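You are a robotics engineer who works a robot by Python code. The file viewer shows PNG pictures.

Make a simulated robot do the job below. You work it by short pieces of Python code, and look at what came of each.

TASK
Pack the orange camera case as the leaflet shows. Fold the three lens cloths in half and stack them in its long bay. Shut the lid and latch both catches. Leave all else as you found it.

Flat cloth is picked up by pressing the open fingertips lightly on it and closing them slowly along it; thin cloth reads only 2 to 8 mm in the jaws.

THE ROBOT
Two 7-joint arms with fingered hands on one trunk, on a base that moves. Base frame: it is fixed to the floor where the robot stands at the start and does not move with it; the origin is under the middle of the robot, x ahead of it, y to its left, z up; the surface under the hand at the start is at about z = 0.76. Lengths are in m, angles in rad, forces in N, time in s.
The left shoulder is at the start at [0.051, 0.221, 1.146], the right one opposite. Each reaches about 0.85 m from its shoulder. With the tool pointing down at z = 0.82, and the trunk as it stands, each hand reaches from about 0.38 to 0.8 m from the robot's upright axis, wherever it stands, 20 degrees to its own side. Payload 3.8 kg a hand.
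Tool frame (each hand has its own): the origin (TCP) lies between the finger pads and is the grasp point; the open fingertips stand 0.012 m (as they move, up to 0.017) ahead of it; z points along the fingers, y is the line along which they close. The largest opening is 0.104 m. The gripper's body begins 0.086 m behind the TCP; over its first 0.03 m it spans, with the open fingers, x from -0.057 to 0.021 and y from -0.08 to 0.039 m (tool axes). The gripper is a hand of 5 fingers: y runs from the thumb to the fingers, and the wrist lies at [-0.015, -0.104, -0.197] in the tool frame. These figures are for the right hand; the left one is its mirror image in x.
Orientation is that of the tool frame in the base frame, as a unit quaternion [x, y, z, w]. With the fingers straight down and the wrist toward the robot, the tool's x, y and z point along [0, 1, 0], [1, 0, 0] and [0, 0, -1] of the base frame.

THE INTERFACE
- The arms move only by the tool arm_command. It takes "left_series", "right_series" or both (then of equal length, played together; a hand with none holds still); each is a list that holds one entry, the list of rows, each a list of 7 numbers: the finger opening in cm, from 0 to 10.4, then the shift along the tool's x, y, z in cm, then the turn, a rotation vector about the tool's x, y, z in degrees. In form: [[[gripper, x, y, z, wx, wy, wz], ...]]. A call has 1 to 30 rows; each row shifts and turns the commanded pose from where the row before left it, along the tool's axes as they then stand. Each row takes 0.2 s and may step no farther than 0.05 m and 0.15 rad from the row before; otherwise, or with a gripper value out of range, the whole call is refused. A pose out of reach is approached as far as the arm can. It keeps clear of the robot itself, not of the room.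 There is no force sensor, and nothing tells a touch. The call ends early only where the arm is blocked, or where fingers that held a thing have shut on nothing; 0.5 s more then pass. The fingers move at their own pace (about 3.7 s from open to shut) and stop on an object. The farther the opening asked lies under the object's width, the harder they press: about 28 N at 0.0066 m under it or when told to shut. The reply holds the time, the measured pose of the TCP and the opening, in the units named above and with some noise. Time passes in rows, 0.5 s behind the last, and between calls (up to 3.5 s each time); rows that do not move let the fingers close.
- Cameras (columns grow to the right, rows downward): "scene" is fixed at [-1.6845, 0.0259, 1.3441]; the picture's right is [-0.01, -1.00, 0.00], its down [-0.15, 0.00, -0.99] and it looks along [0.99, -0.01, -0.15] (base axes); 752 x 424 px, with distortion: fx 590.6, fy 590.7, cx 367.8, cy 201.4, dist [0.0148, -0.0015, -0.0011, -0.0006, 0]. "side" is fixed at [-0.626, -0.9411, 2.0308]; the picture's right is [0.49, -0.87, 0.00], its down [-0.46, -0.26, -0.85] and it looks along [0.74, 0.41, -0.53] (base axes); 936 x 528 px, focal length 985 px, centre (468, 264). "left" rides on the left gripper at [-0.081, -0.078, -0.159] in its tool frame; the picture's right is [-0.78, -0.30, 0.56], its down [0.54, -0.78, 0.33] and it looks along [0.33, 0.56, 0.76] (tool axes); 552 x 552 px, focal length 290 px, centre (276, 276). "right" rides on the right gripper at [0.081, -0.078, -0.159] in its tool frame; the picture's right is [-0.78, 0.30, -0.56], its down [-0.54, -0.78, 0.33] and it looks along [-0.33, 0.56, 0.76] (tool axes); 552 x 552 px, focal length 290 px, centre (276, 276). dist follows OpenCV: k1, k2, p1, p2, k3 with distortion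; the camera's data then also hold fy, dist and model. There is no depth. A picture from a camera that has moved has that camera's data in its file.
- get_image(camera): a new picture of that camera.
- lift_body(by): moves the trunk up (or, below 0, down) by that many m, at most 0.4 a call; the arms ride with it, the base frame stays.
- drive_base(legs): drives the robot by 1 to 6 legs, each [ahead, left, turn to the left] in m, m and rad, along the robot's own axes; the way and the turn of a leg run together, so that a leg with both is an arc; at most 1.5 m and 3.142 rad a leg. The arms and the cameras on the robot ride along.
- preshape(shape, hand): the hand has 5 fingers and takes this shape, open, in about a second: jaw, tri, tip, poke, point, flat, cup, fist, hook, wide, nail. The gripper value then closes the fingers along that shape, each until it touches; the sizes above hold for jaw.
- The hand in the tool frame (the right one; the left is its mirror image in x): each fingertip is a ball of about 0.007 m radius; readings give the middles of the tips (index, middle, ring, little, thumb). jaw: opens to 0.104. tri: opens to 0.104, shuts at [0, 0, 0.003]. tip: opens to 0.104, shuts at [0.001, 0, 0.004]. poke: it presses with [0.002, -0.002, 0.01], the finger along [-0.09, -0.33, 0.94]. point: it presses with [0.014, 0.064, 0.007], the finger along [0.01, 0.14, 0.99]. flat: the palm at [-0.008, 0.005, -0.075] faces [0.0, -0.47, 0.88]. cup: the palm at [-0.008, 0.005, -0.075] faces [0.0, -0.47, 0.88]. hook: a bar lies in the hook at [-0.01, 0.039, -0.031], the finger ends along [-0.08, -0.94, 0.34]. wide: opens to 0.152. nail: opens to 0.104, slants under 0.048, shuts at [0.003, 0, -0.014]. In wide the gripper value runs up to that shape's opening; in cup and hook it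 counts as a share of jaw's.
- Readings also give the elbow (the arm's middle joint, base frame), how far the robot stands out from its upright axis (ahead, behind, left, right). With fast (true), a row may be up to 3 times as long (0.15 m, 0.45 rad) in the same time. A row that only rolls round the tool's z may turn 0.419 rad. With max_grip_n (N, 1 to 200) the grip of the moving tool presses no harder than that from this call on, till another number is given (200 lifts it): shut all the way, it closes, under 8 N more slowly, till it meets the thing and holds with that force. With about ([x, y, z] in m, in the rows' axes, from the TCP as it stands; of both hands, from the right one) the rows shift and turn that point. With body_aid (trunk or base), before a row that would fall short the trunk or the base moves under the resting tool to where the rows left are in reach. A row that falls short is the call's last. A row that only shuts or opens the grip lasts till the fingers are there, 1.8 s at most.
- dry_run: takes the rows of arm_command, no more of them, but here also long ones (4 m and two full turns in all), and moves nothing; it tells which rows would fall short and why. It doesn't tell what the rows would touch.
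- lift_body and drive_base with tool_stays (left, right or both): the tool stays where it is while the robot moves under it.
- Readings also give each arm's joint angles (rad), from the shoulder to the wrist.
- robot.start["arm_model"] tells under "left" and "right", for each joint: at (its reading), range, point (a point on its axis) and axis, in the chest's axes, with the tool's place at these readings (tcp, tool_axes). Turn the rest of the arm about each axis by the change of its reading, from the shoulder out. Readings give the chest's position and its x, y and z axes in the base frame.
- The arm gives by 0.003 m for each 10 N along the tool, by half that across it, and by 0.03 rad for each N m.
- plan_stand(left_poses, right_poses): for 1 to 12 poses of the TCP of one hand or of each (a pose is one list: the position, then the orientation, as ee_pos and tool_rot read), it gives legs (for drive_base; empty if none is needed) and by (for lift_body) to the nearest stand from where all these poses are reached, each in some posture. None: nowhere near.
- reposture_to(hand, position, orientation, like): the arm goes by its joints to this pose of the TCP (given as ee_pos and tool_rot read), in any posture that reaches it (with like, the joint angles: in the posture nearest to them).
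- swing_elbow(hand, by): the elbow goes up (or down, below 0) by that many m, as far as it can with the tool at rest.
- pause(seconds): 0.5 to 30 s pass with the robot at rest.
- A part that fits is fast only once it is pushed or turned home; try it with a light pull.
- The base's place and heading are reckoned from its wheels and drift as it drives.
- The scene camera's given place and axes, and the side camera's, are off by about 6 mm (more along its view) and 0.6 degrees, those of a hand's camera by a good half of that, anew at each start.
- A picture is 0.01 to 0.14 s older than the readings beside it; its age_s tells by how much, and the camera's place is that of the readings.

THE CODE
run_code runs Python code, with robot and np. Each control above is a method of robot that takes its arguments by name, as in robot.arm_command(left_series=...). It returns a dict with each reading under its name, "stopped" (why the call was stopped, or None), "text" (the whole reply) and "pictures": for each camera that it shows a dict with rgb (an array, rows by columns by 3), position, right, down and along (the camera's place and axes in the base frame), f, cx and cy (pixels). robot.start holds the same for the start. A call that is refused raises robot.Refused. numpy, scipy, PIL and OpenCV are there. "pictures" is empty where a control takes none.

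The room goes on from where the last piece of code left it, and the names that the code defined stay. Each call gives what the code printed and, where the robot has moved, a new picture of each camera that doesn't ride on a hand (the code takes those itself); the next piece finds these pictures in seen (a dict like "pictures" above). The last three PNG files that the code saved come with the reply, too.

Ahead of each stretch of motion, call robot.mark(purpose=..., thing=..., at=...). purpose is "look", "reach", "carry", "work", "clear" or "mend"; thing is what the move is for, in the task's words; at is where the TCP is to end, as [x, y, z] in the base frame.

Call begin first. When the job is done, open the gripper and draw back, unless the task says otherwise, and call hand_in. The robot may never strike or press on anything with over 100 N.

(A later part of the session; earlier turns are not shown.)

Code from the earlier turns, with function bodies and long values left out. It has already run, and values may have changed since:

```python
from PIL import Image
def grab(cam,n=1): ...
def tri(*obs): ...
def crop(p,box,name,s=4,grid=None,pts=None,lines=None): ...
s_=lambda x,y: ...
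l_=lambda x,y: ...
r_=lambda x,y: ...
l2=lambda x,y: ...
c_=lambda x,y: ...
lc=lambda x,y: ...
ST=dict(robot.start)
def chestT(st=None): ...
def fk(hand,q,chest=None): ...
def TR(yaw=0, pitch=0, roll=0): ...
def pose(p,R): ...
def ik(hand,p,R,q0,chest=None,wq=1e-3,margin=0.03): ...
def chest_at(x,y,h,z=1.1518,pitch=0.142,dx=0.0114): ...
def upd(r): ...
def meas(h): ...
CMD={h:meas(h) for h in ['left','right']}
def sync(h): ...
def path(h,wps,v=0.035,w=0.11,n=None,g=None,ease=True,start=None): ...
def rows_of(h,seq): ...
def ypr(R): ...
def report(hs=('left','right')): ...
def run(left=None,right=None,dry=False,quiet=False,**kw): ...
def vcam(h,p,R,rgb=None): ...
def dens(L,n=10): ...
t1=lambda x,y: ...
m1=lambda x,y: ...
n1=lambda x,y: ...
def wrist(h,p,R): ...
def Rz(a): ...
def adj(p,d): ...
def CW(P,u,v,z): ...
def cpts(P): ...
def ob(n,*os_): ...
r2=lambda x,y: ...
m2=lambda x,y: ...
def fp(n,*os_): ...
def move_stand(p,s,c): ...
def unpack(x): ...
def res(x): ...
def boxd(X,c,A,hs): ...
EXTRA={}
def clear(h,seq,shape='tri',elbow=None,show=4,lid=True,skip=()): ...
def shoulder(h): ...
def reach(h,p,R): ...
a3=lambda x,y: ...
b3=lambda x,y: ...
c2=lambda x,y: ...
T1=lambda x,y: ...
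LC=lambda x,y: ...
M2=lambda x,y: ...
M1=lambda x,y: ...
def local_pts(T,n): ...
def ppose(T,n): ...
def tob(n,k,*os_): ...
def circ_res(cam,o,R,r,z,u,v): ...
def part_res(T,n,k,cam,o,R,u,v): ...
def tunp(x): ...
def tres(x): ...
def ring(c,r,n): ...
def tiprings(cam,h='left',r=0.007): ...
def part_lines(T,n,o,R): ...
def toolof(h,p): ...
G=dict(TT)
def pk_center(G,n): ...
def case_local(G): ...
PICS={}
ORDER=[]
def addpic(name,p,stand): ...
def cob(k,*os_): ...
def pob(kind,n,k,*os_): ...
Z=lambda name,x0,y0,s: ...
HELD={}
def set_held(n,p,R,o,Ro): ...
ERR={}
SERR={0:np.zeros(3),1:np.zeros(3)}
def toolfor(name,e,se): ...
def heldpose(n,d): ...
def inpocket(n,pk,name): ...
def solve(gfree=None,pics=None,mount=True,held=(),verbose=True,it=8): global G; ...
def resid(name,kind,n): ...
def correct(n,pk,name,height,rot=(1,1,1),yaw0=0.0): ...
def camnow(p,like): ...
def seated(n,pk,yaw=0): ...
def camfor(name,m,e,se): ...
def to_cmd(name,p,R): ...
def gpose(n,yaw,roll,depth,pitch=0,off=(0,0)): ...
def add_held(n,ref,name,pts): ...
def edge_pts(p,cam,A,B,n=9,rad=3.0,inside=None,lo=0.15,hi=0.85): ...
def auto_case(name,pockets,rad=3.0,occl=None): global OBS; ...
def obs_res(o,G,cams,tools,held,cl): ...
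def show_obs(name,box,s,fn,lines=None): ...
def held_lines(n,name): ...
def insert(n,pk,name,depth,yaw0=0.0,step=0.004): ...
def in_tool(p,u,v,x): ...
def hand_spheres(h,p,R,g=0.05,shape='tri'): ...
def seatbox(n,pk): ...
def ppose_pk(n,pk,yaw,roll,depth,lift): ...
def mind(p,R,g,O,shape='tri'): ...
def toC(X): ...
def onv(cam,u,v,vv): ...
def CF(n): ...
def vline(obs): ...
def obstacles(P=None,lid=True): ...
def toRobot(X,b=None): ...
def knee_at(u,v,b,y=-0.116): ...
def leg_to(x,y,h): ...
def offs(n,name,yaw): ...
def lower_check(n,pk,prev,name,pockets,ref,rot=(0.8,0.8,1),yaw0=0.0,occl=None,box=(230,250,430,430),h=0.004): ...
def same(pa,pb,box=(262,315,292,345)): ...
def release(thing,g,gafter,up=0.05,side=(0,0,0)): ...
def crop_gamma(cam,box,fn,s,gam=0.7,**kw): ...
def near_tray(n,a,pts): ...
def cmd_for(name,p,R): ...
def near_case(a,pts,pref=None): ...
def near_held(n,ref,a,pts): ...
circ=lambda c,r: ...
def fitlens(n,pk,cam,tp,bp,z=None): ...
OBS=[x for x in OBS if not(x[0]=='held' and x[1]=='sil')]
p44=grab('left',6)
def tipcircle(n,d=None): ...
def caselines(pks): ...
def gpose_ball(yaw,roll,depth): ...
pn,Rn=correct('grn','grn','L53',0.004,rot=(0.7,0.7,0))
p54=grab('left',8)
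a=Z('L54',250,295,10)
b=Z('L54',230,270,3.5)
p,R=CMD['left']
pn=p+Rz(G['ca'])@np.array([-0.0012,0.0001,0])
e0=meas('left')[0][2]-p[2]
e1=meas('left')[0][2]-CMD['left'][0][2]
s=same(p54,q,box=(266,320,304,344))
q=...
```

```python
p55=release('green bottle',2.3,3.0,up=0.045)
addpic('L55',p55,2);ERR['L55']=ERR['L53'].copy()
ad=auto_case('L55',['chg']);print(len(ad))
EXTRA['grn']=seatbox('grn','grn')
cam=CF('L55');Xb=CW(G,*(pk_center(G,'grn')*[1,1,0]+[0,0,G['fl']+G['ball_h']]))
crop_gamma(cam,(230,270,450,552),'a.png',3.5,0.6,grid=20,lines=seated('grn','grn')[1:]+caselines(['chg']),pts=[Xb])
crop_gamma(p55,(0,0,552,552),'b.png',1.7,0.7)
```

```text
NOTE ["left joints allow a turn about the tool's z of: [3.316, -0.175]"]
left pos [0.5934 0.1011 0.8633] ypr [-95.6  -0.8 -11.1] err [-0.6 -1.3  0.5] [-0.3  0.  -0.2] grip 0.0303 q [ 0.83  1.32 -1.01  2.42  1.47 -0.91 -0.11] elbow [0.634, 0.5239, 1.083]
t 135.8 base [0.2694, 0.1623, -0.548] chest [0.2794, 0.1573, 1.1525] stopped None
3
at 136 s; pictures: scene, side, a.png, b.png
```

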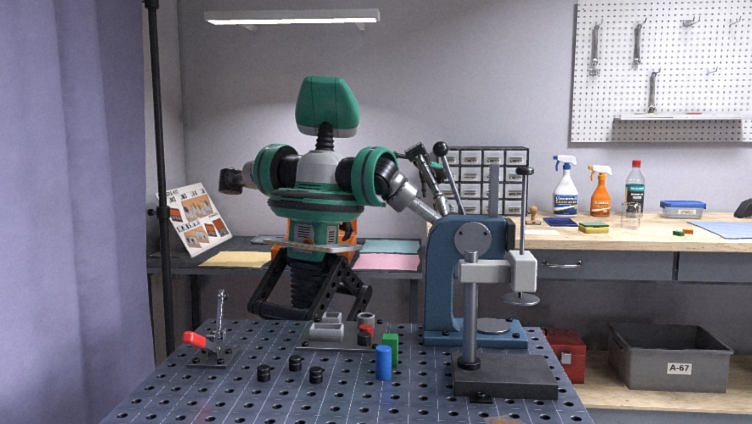

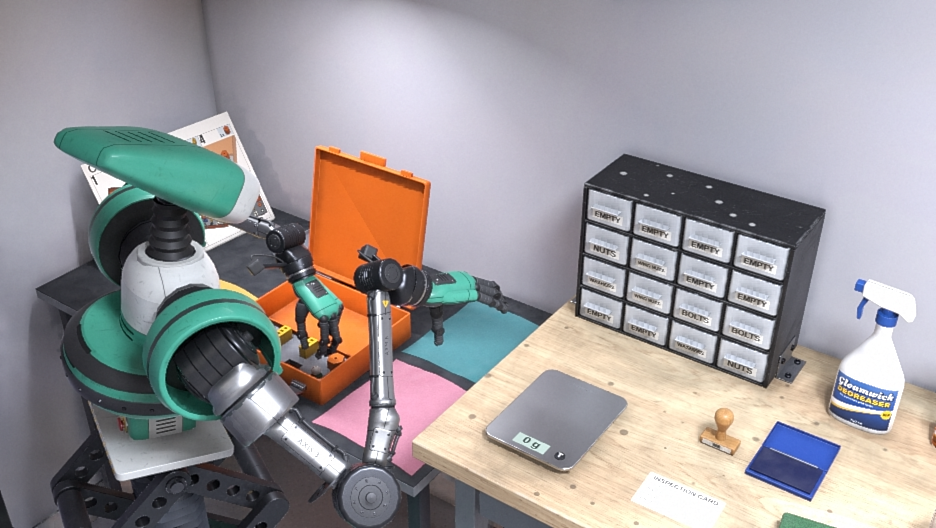

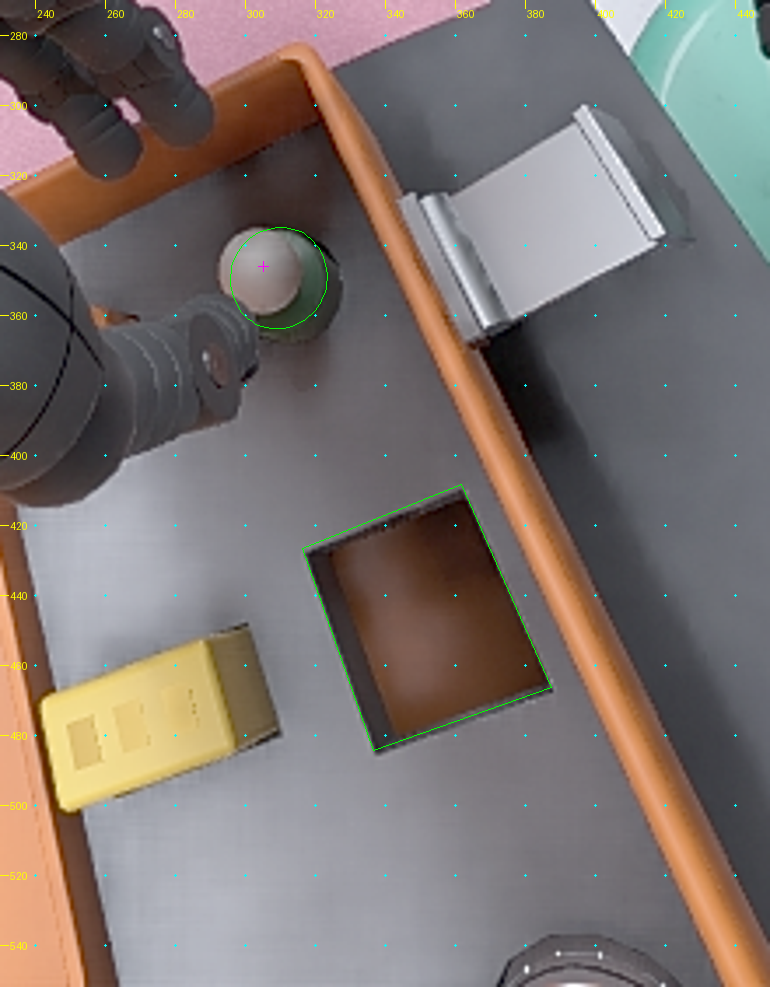

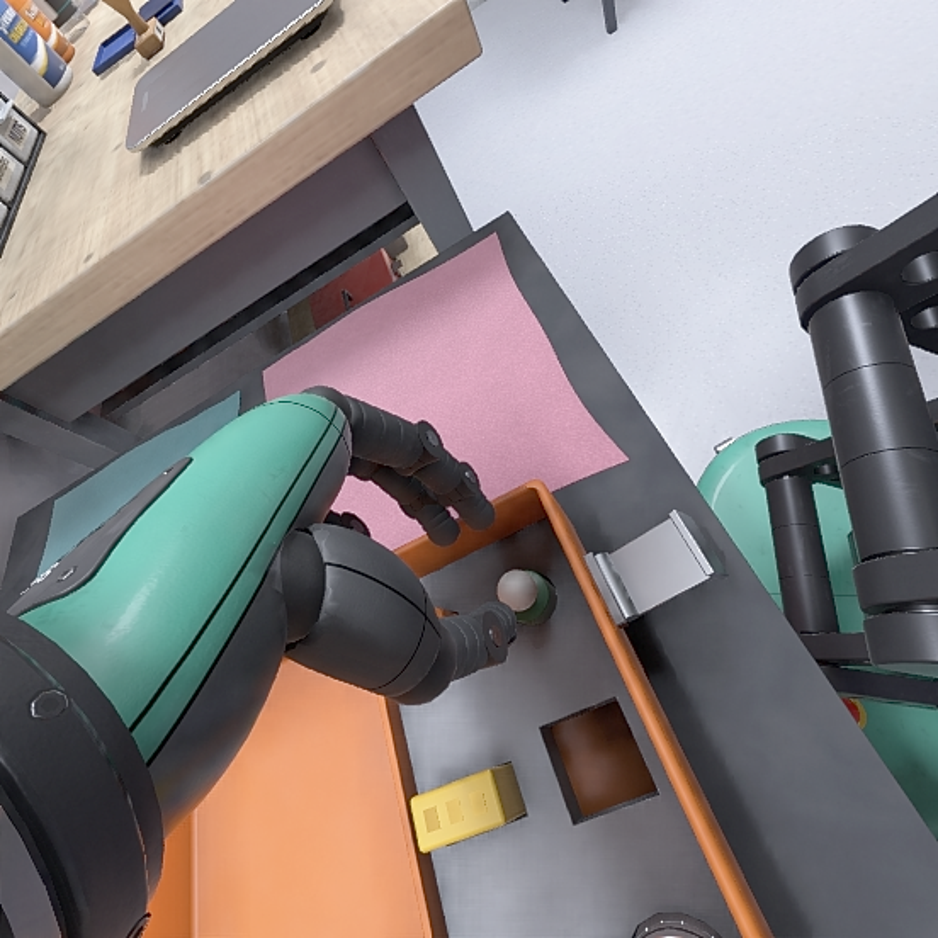

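```python
O=obstacles();O={k:O[k] for k in ['lid','wall']}
res=[]
for yaw in (-45,-50,-55,-59.4,-65):
  for pitch in (0,5,10,15):
    for roll in (0,-5,-10,-15):
        R=TR(yaw,pitch,roll);c=np.array([G['chg_x'],G['chg_y'],G['zf']+G['chg_h']-0.012]);p=c-R@np.array([0,0,0.0035])
        pp=p+[0.004,0.001,0.005]
        m=min(mind(p,R,0.05,O),mind(p+[0,0,0.03],R,0.05,O))
        res.append((yaw,pitch,roll,reach('left',pp,R),round(m[0],3),m[1],m[2]))
for r in sorted(res,key=lambda r:-r[4]):
    if r[3]<=0.617 and r[4]>0.012: print(r)
print(ORDER[:20])
import glob;print(sorted(glob.glob('*.png')))
```

```text
(-59.4, 15, 0, 0.61, np.float64(0.028), 'wall', 'knuckle')
(-55, 15, -5, 0.615, np.float64(0.024), 'wall', 'knuckle')
(-45, 15, -10, 0.606, np.float64(0.022), 'lid', 'cam')
(-55, 15, 0, 0.599, np.float64(0.022), 'lid', 'cam')
(-59.4, 10, 0, 0.61, np.float64(0.022), 'lid', 'cam')
(-50, 15, -5, 0.602, np.float64(0.021), 'lid', 'cam')
(-55, 10, -5, 0.616, np.float64(0.02), 'wall', 'knuckle')
(-45, 10, -10, 0.609, np.float64(0.013), 'lid', 'cam')
['L0', 'L1', 'L2', 'L3', 'L4', 'L5', 'L6', 'L7', 'L8', 'L11', 'L12', 'L14', 'L15', 'L19', 'L20', 'L21', 'L23', 'L24', 'L27', 'L28']
['a.png', 'b.png', 'c.png', 'l0.png', 'r0.png', 's0.png']
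at 136 s; pictures: none, as the robot has not moved
```

```python
names=[n for n in PICS]
ims=[Image.fromarray(PICS[n]['rgb']).resize((220,220)) for n in names[:15]]
M=Image.new('RGB',(1100,660))
for i,im in enumerate(ims): M.paste(im,((i%5)*220,(i//5)*220))
M.save('a.png');print(names[:15]);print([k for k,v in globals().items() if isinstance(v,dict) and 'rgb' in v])
```

```text
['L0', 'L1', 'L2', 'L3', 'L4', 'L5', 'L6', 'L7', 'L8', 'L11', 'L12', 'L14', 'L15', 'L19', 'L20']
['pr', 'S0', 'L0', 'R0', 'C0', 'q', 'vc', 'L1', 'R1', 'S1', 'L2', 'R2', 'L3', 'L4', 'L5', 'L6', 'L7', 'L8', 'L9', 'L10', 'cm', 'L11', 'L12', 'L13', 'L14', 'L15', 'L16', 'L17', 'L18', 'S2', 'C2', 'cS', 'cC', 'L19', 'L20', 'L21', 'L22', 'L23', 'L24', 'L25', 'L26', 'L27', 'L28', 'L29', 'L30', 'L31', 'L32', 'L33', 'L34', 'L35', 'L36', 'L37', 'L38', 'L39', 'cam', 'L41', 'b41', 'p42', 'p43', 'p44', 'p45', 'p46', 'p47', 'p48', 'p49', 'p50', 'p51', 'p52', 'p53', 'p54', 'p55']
at 136 s; pictures: a.png
```

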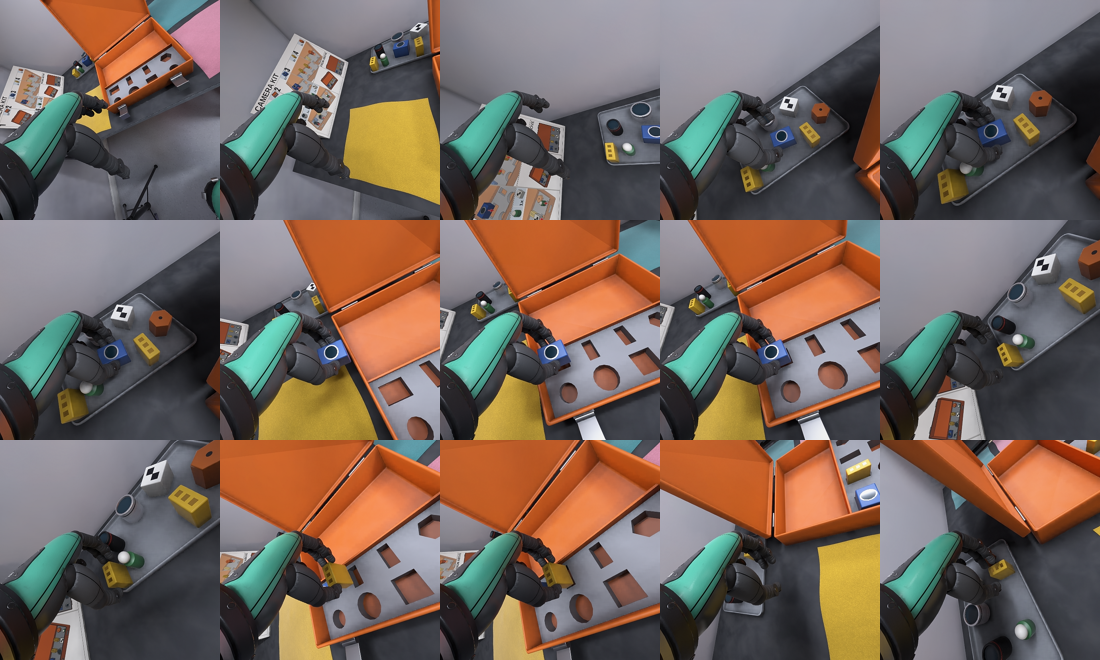

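```python
Image.fromarray(PICS['L1']['rgb']).crop((60,70,340,360)).resize((1008,1044),Image.BICUBIC).rotate(-62,Image.BICUBIC,expand=False).save('a.png')
Image.fromarray(PICS['L2']['rgb']).crop((100,240,330,552)).resize((805,1092),Image.BICUBIC).rotate(-90,Image.BICUBIC,expand=True).save('b.png')
Image.fromarray(p44['rgb']).crop((60,420,190,552)).resize((780,792),Image.BICUBIC).rotate(-90,Image.BICUBIC,expand=True).save('c.png')
```

```text
at 136 s; pictures: a.png, b.png, c.png
```

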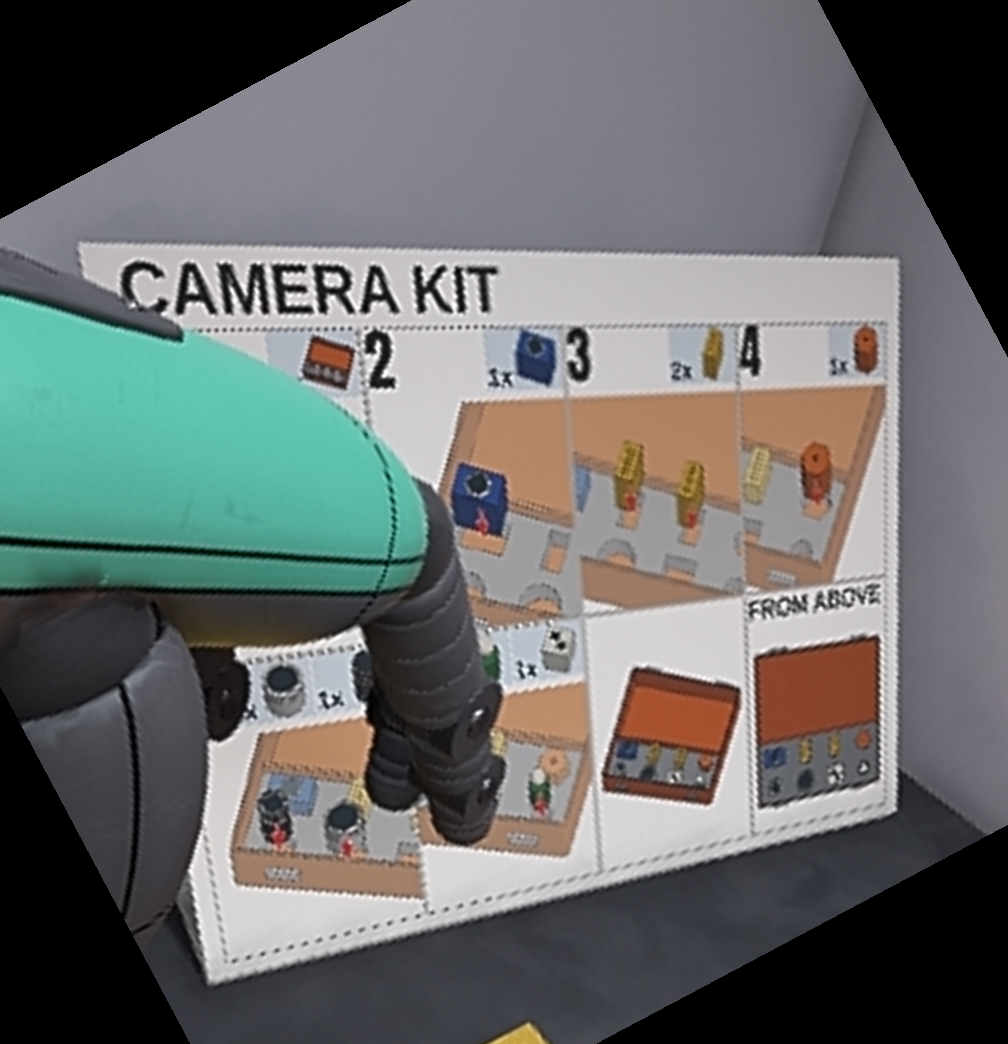

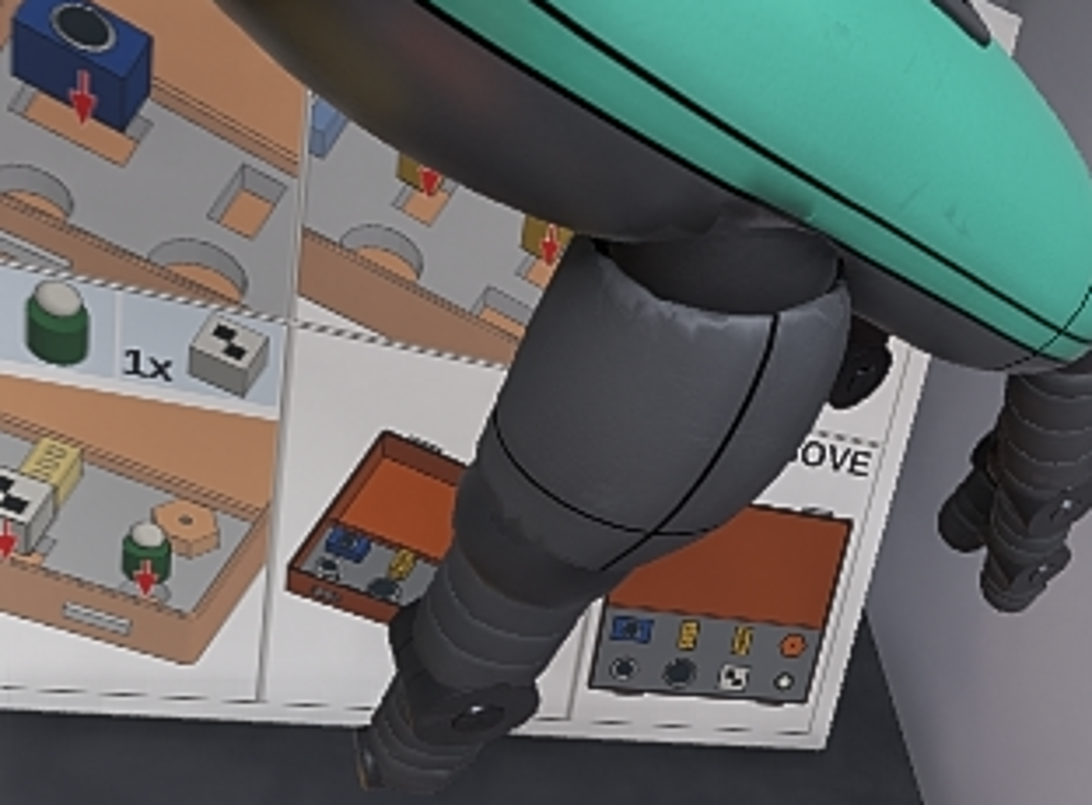

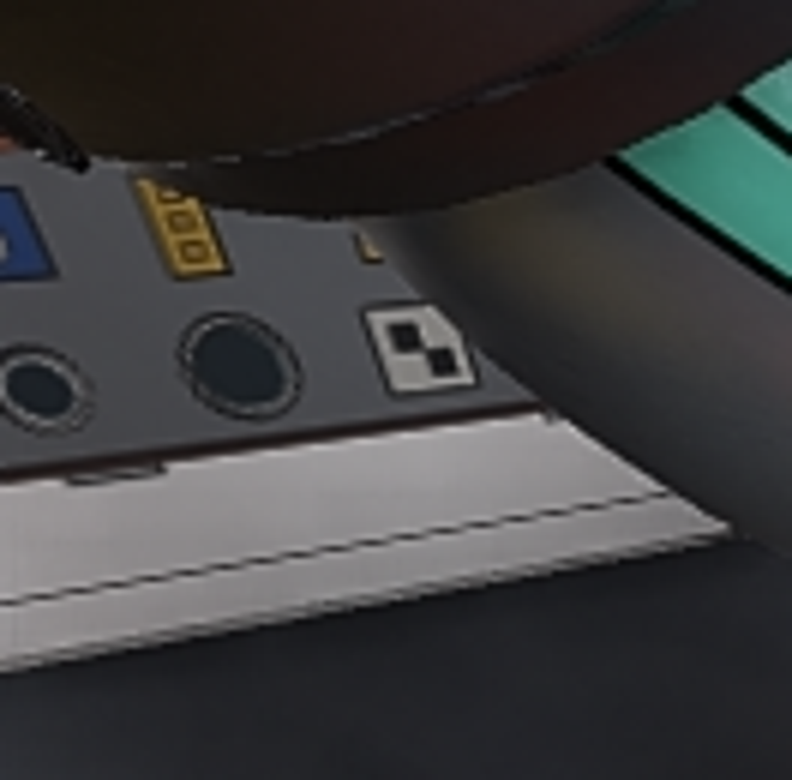

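```python
pg,Rg=gpose('chg',-59.4,0,0.0145,pitch=10)
off=np.array([0.004,0.001,0.005])
seq=path('left',[((0.62,0.16,0.885),TR(-93,0,-10)),((0.76,0.36,0.89),TR(-72,0,-8)),((0.90,0.45,0.88),TR(-60,5,-4)),((1.01,0.42,0.86),TR(-59.4,10,0)),(pg+off+[0,0,0.04],Rg)],v=0.045,w=0.13,g=5.0)
print([reach('left',a,b) for a,b,c in seq])
clear('left',[(a-off,b,c) for a,b,c in seq],show=6)
clear('left',[(a-off,b,c) for a,b,c in seq[-5:]]+[(pg,Rg,5.0)],elbow=(0.66,0.45,1.08),show=6,skip=('Tchg',))
run(seq+[(pg+off,Rg,5.0)],dry=True)
```

```text
[0.27, 0.264, 0.27, 0.283, 0.305, 0.331, 0.361, 0.393, 0.43, 0.467, 0.5, 0.531, 0.562, 0.583, 0.595, 0.6, 0.6]
clear: [('Tchg', np.float64(0.017), 'thumb', 16), ('lid', np.float64(0.022), 'cam', 16), ('wall', np.float64(0.024), 'knuckle', 16), ('grn', np.float64(0.04), 'finger', 0), ('wR', np.float64(0.044), 'finger', 0), ('wF', np.float64(0.047), 'finger', 0)]
clear: [('lid', np.float64(0.022), 'cam', 4), ('wall', np.float64(0.024), 'knuckle', 4), ('wB', np.float64(0.11), 'cam', 5), ('wL', np.float64(0.11), 'cam', 5), ('leaf', np.float64(0.174), 'wrist', 0), ('div', np.float64(0.224), 'fore', 5)]
DRY 18 rows: every row is in reach
at 136 s; pictures: scene, side
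```

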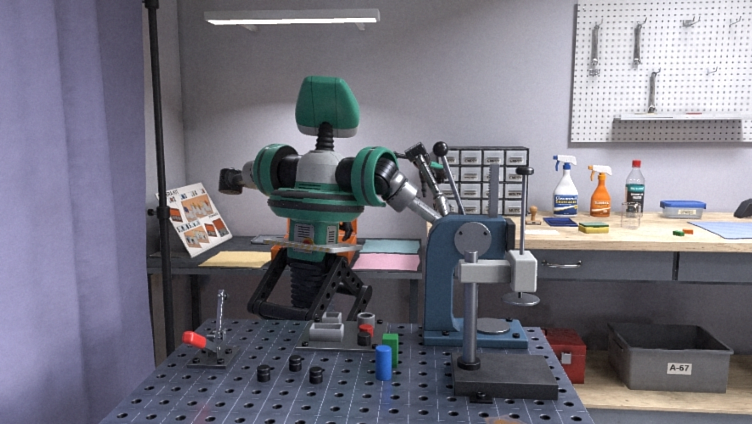

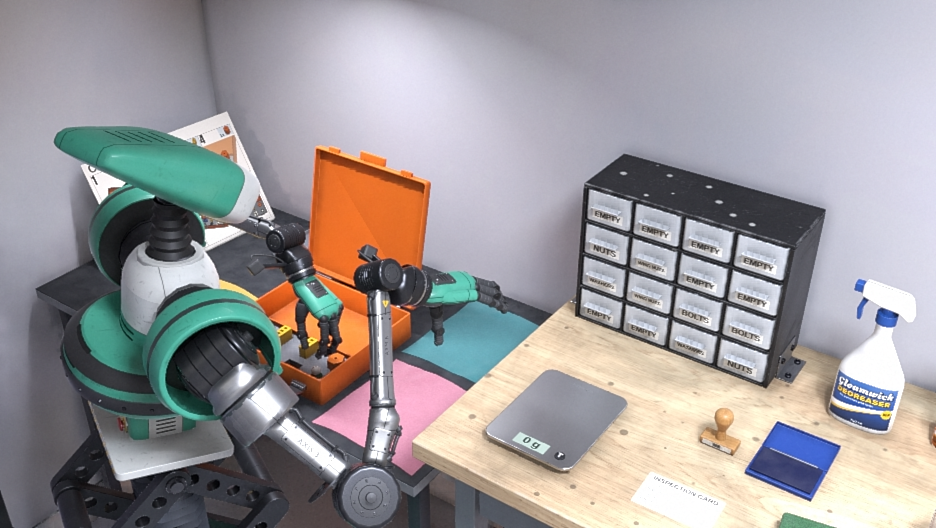

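```python
robot.mark(purpose='reach',thing='white charger',at=(pg+off).tolist())
run(seq)
solve(gfree=[],pics=['L45','L50','L51'],held=[],mount=False,it=4,verbose=False)
p56=grab('left',6);addpic('L56',p56,2);ERR['L56']=ERR['L50'].copy()
L=part_lines(G,'chg',*ppose(G,'chg'))
show_obs('L56',(0,0,552,552),1.7,'a.png',L)
crop_gamma(p56,(245,290,355,400),'b.png',9,0.8,grid=10)
```

```text
NOTE ["left joints allow a turn about the tool's z of: [0.175, -0.524]"]
left pos [1.0526 0.3322 0.8295] ypr [-59.4  10.   -0.3] err [-0.3  0.  -1.4] [-0.  -0.2 -0. ] grip 0.0496 q [ 1.23  1.12 -1.25  0.73  2.33 -0.94 -1.27] elbow [0.677, 0.4691, 1.084]
t 139.7 base [0.2694, 0.1623, -0.548] chest [0.2797, 0.1571, 1.152] stopped None
at 140 s; pictures: scene, side, a.png, b.png
```

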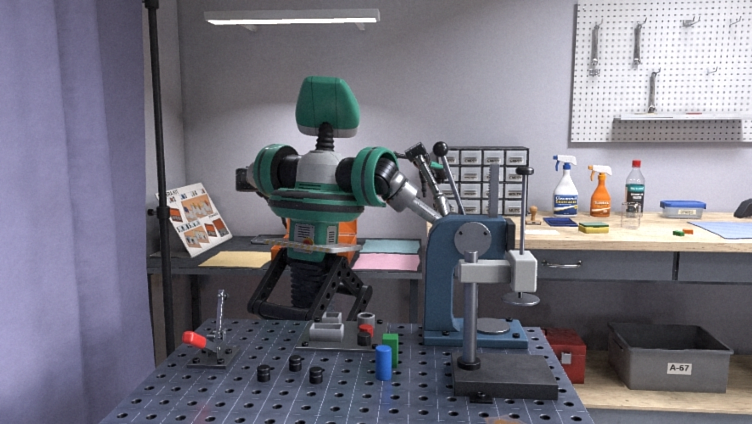

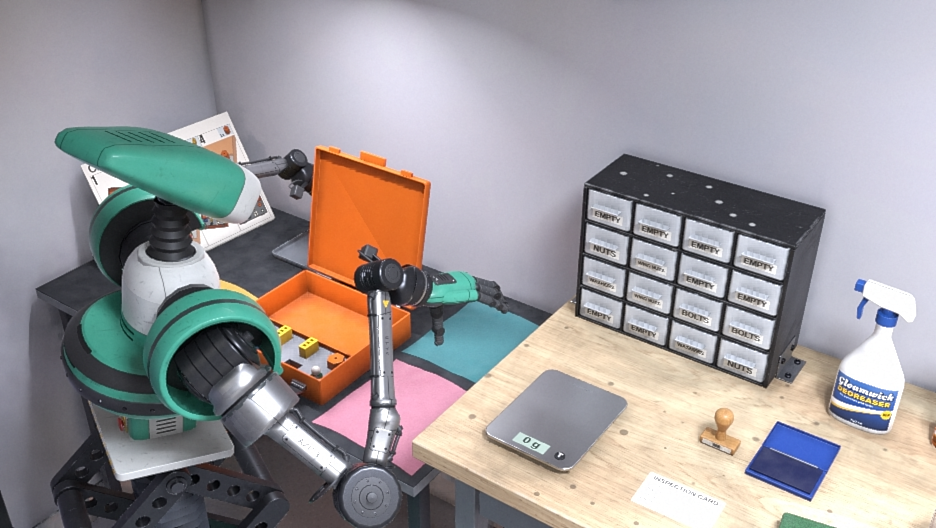

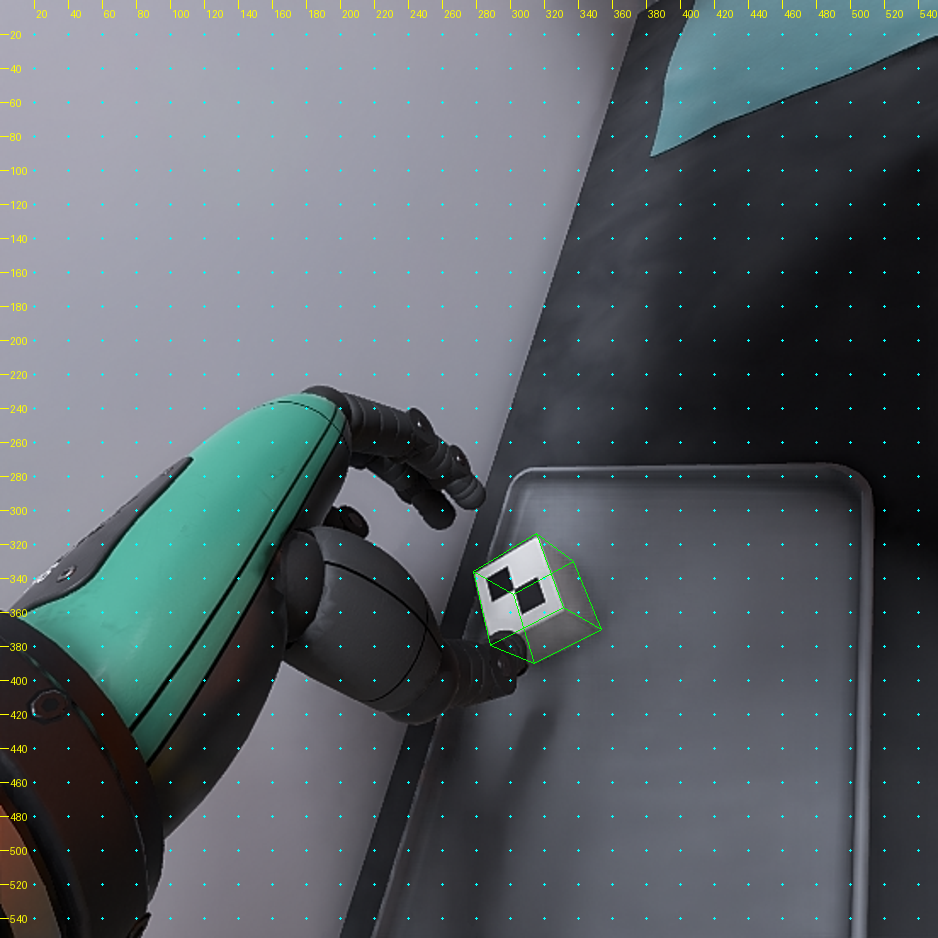

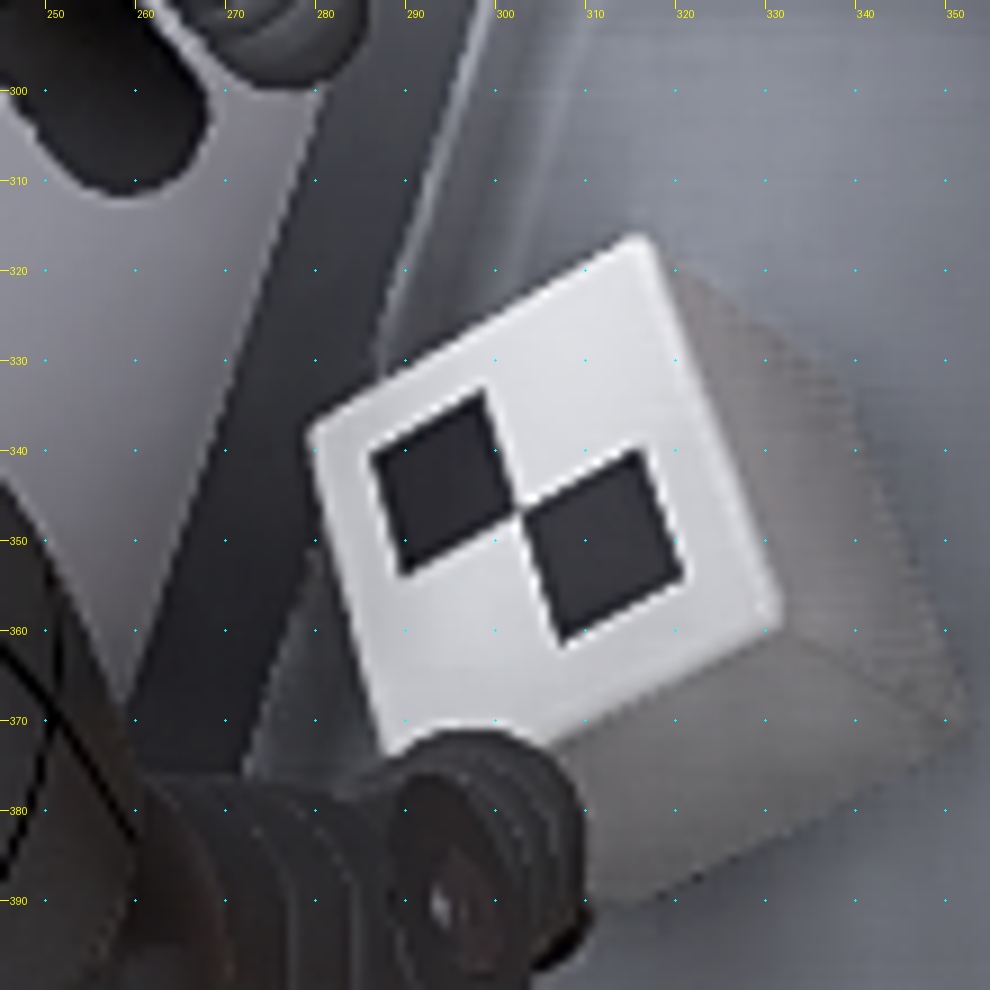

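```python
b=Z('L56',245,290,9)
print(near_tray('chg',b,[(303,430),(645,230),(785,625),(975,730)]))
pob('tray','chg','c',b(520,513))
solve(gfree=[],pics=['L50','L51','L56'],held=[],mount=False,it=5)
pg,Rg=gpose('chg',-59.4,0,0.0135,pitch=10)
pc,Rc=cmd_for('L56',pg,Rg);print(pc,ypr(Rc),offs('chg','L56',-59.4))
sq=path('left',[(pc+[0,0,0.02],Rc),(pc,Rc)],v=0.013,g=5.0)
if run(sq,dry=True):
    run(sq)
    p57=grab('left',6);addpic('L57',p57,2);ERR['L57']=ERR['L56'].copy();print(offs('chg','L57',-59.4))
    show_obs('L57',(230,275,370,415),7,'a.png',L)
```

```text
{'BL': (278.6666666666667, 337.77777777777777), 'BR': (316.6666666666667, 315.55555555555554), 'FR': (332.22222222222223, 359.44444444444446), 'FRb': (353.3333333333333, 371.1111111111111)}
rms 0.92 bad [(('chg', 'FR', 'L51'), [-0.3, -1.0])]
[1.0527 0.3319 0.7909] [-59.6264  10.392    0.5144] [-0.0002 -0.0005 -0.0265]
DRY 5 rows: every row is in reach
NOTE ["left joints allow a turn about the tool's z of: [0.0, -0.524]"]
left pos [1.0523 0.3314 0.7888] ypr [-59.3  10.3   0.2] err [-0.4 -0.5 -2.1] [ 0.1 -0.3 -0.4] grip 0.0496 q [ 1.15  1.04 -1.21  0.61  2.38 -0.92 -1.38] elbow [0.6799, 0.4509, 1.0639]
t 141.1 base [0.2694, 0.1623, -0.548] chest [0.2799, 0.157, 1.152] stopped None
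[-0.0005  0.0002  0.0142]
at 141 s; pictures: scene, side, a.png
```

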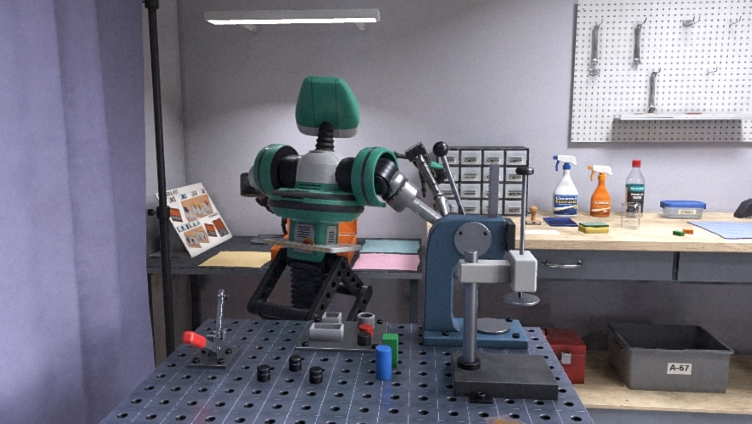

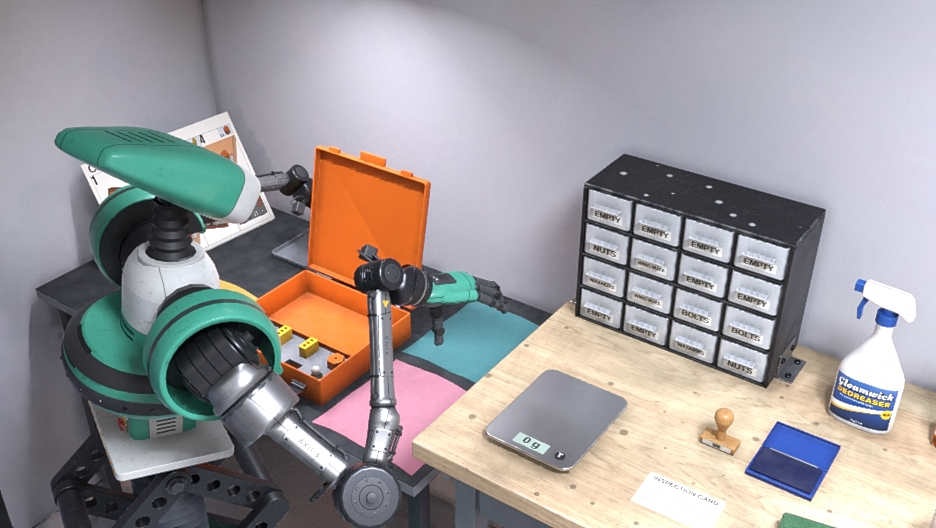

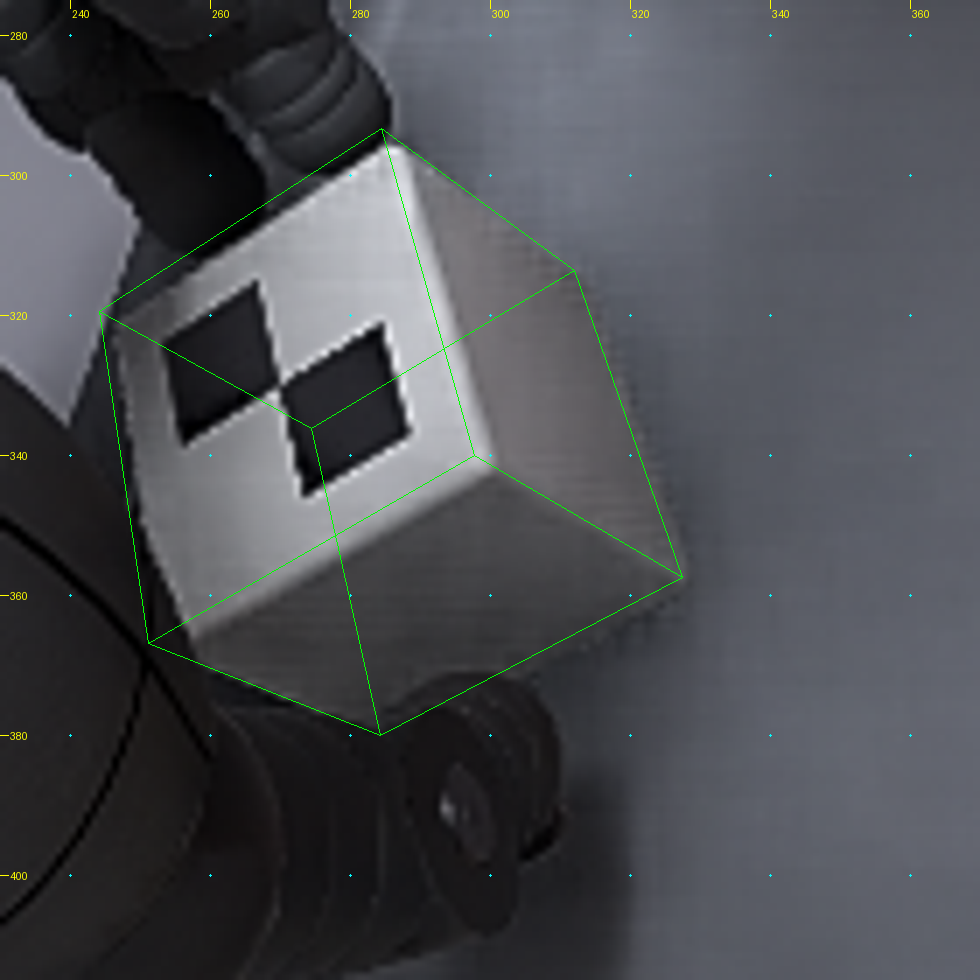

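```python
p,R=CMD['left']
run([(p,R,4.4),(p,R,0),(p,R,0)],max_grip_n=8)
p58=grab('left',6);addpic('L58',p58,2);ERR['L58']=ERR['L56'].copy()
print(ST['left_fingertips'])
show_obs('L58',(230,275,370,415),7,'a.png',L)
EXTRA.pop('Tchg')
spot=np.array([0.872,0.475]);pS=np.r_[spot,p[2]-0.0034+0.008];RS=Rz(42)@R
seq=path('left',[(p+[-0.003,0.012,0.025],R),((1.015,0.42,0.825),Rz(2)@R),((0.945,0.475,0.825),Rz(20)@R),(pS+[0.006,0,0.012],RS),(pS,RS)],v=0.035,w=0.11,g=0)
print([reach('left',a,b) for a,b,c in seq])
clear('left',[(a-off,b,3.4) for a,b,c in seq],show=5,elbow=(0.66,0.48,1.09))
R2=TR(-59.4+42-90,0,-14);p2=np.r_[spot,0.795]
print(reach('left',p2,R2))
run(seq+path('left',[(pS+[0,0,0.03],RS),(p2+[0,0,0.03],R2),(p2,R2)],start=(pS,RS),w=0.14,g=5),dry=True)
```

```text
NOTE ["left joints allow a turn about the tool's z of: [0.0, -0.524]"]
left pos [1.0523 0.3315 0.7893] ypr [-59.3  10.3   0.2] err [-0.4 -0.4 -1.6] [ 0.1 -0.3 -0.4] grip 0.0337 q [ 1.15  1.04 -1.21  0.61  2.38 -0.92 -1.38] elbow [0.6799, 0.4509, 1.0639]
t 143.2 base [0.2694, 0.1624, -0.548] chest [0.2798, 0.157, 1.152] stopped None
[[-0.009, 0.0239, 0.0037], [0.0078, 0.0242, 0.0039], [0.0249, -0.0067, -0.0616], [0.036, -0.0066, -0.0679], [-0.0003, -0.0247, 0.0033]]
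[0.603, 0.598, 0.593, 0.584, 0.561, 0.536, 0.507, 0.479, 0.453, 0.43, 0.415, 0.415]
clear: [('wall', np.float64(0.027), 'knuckle', 0), ('lid', np.float64(0.029), 'cam', 0), ('wL', np.float64(0.111), 'finger', 11), ('wB', np.float64(0.111), 'finger', 11), ('div', np.float64(0.135), 'cam', 11)]
0.605
DRY 27 rows: every row is in reach
at 143 s; pictures: scene, side, a.png
```

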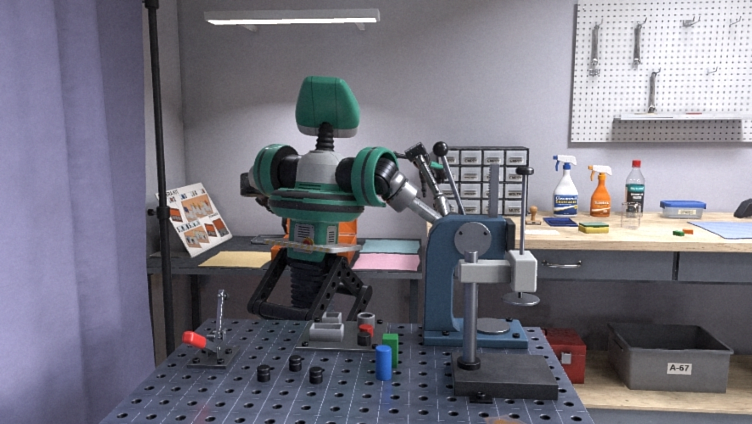

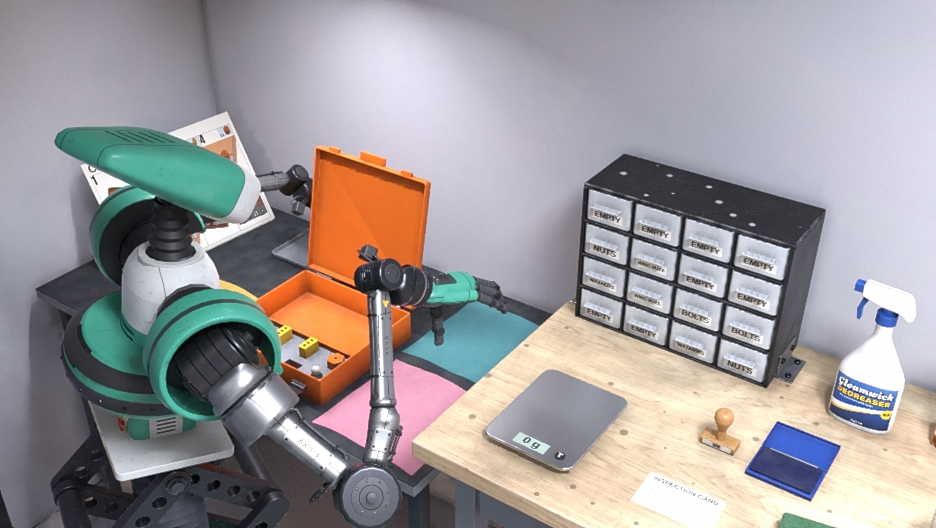

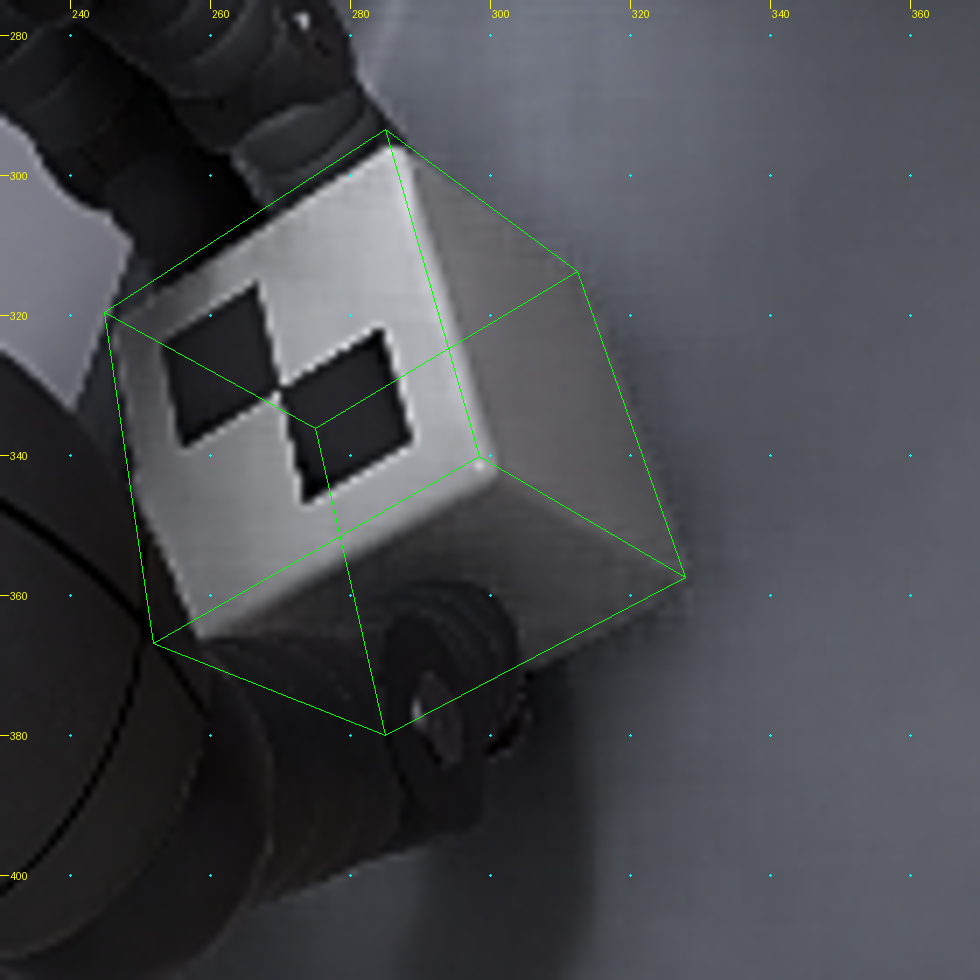

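```python
tp,tR=toolfor('L58',ERR['L58'],SERR);set_held('chg',tp,tR,*ppose(G,'chg'))
spot=np.array([0.864,0.468]);pS=np.r_[spot,p[2]-0.0034+0.004]
seq=path('left',[(p+[-0.003,0.012,0.025],R),((1.015,0.42,0.825),Rz(2)@R),((0.94,0.472,0.825),Rz(20)@R),(pS+[0.006,0,0.014],RS),(pS,RS)],v=0.035,w=0.11,g=0)
robot.mark(purpose='carry',thing='white charger',at=(pS-[0,0,0.005]).tolist())
run(seq)
p59=grab('left',6);addpic('L59',p59,2);ERR['L59']=ERR['L56'].copy()
print(same(p58,p59,box=(250,312,292,350)))
show_obs('L59',(0,0,552,552),1.7,'a.png',held_lines('chg','L59'))
tp,tR=toolfor('L59',ERR['L59'],SERR);print(tp+tR@HELD['chg']['o'],G['zt'])
```

```text
NOTE ["left joints allow a turn about the tool's z of: [2.967, -0.349]"]
left pos [0.8637 0.4667 0.7903] ypr [-17.7  10.2   0.2] err [-0.3 -1.3 -1.2] [ 0.2 -0.3  0. ] grip 0.0333 q [ 0.88  1.96 -1.58  1.91  2.58  0.14 -0.85] elbow [0.5259, 0.595, 1.208]
t 146.1 base [0.2694, 0.1624, -0.548] chest [0.2798, 0.1573, 1.1523] stopped None
(-1, 0, 0.94)
[0.861  0.4661 0.7624] 0.7582727876190545
at 146 s; pictures: scene, side, a.png
```

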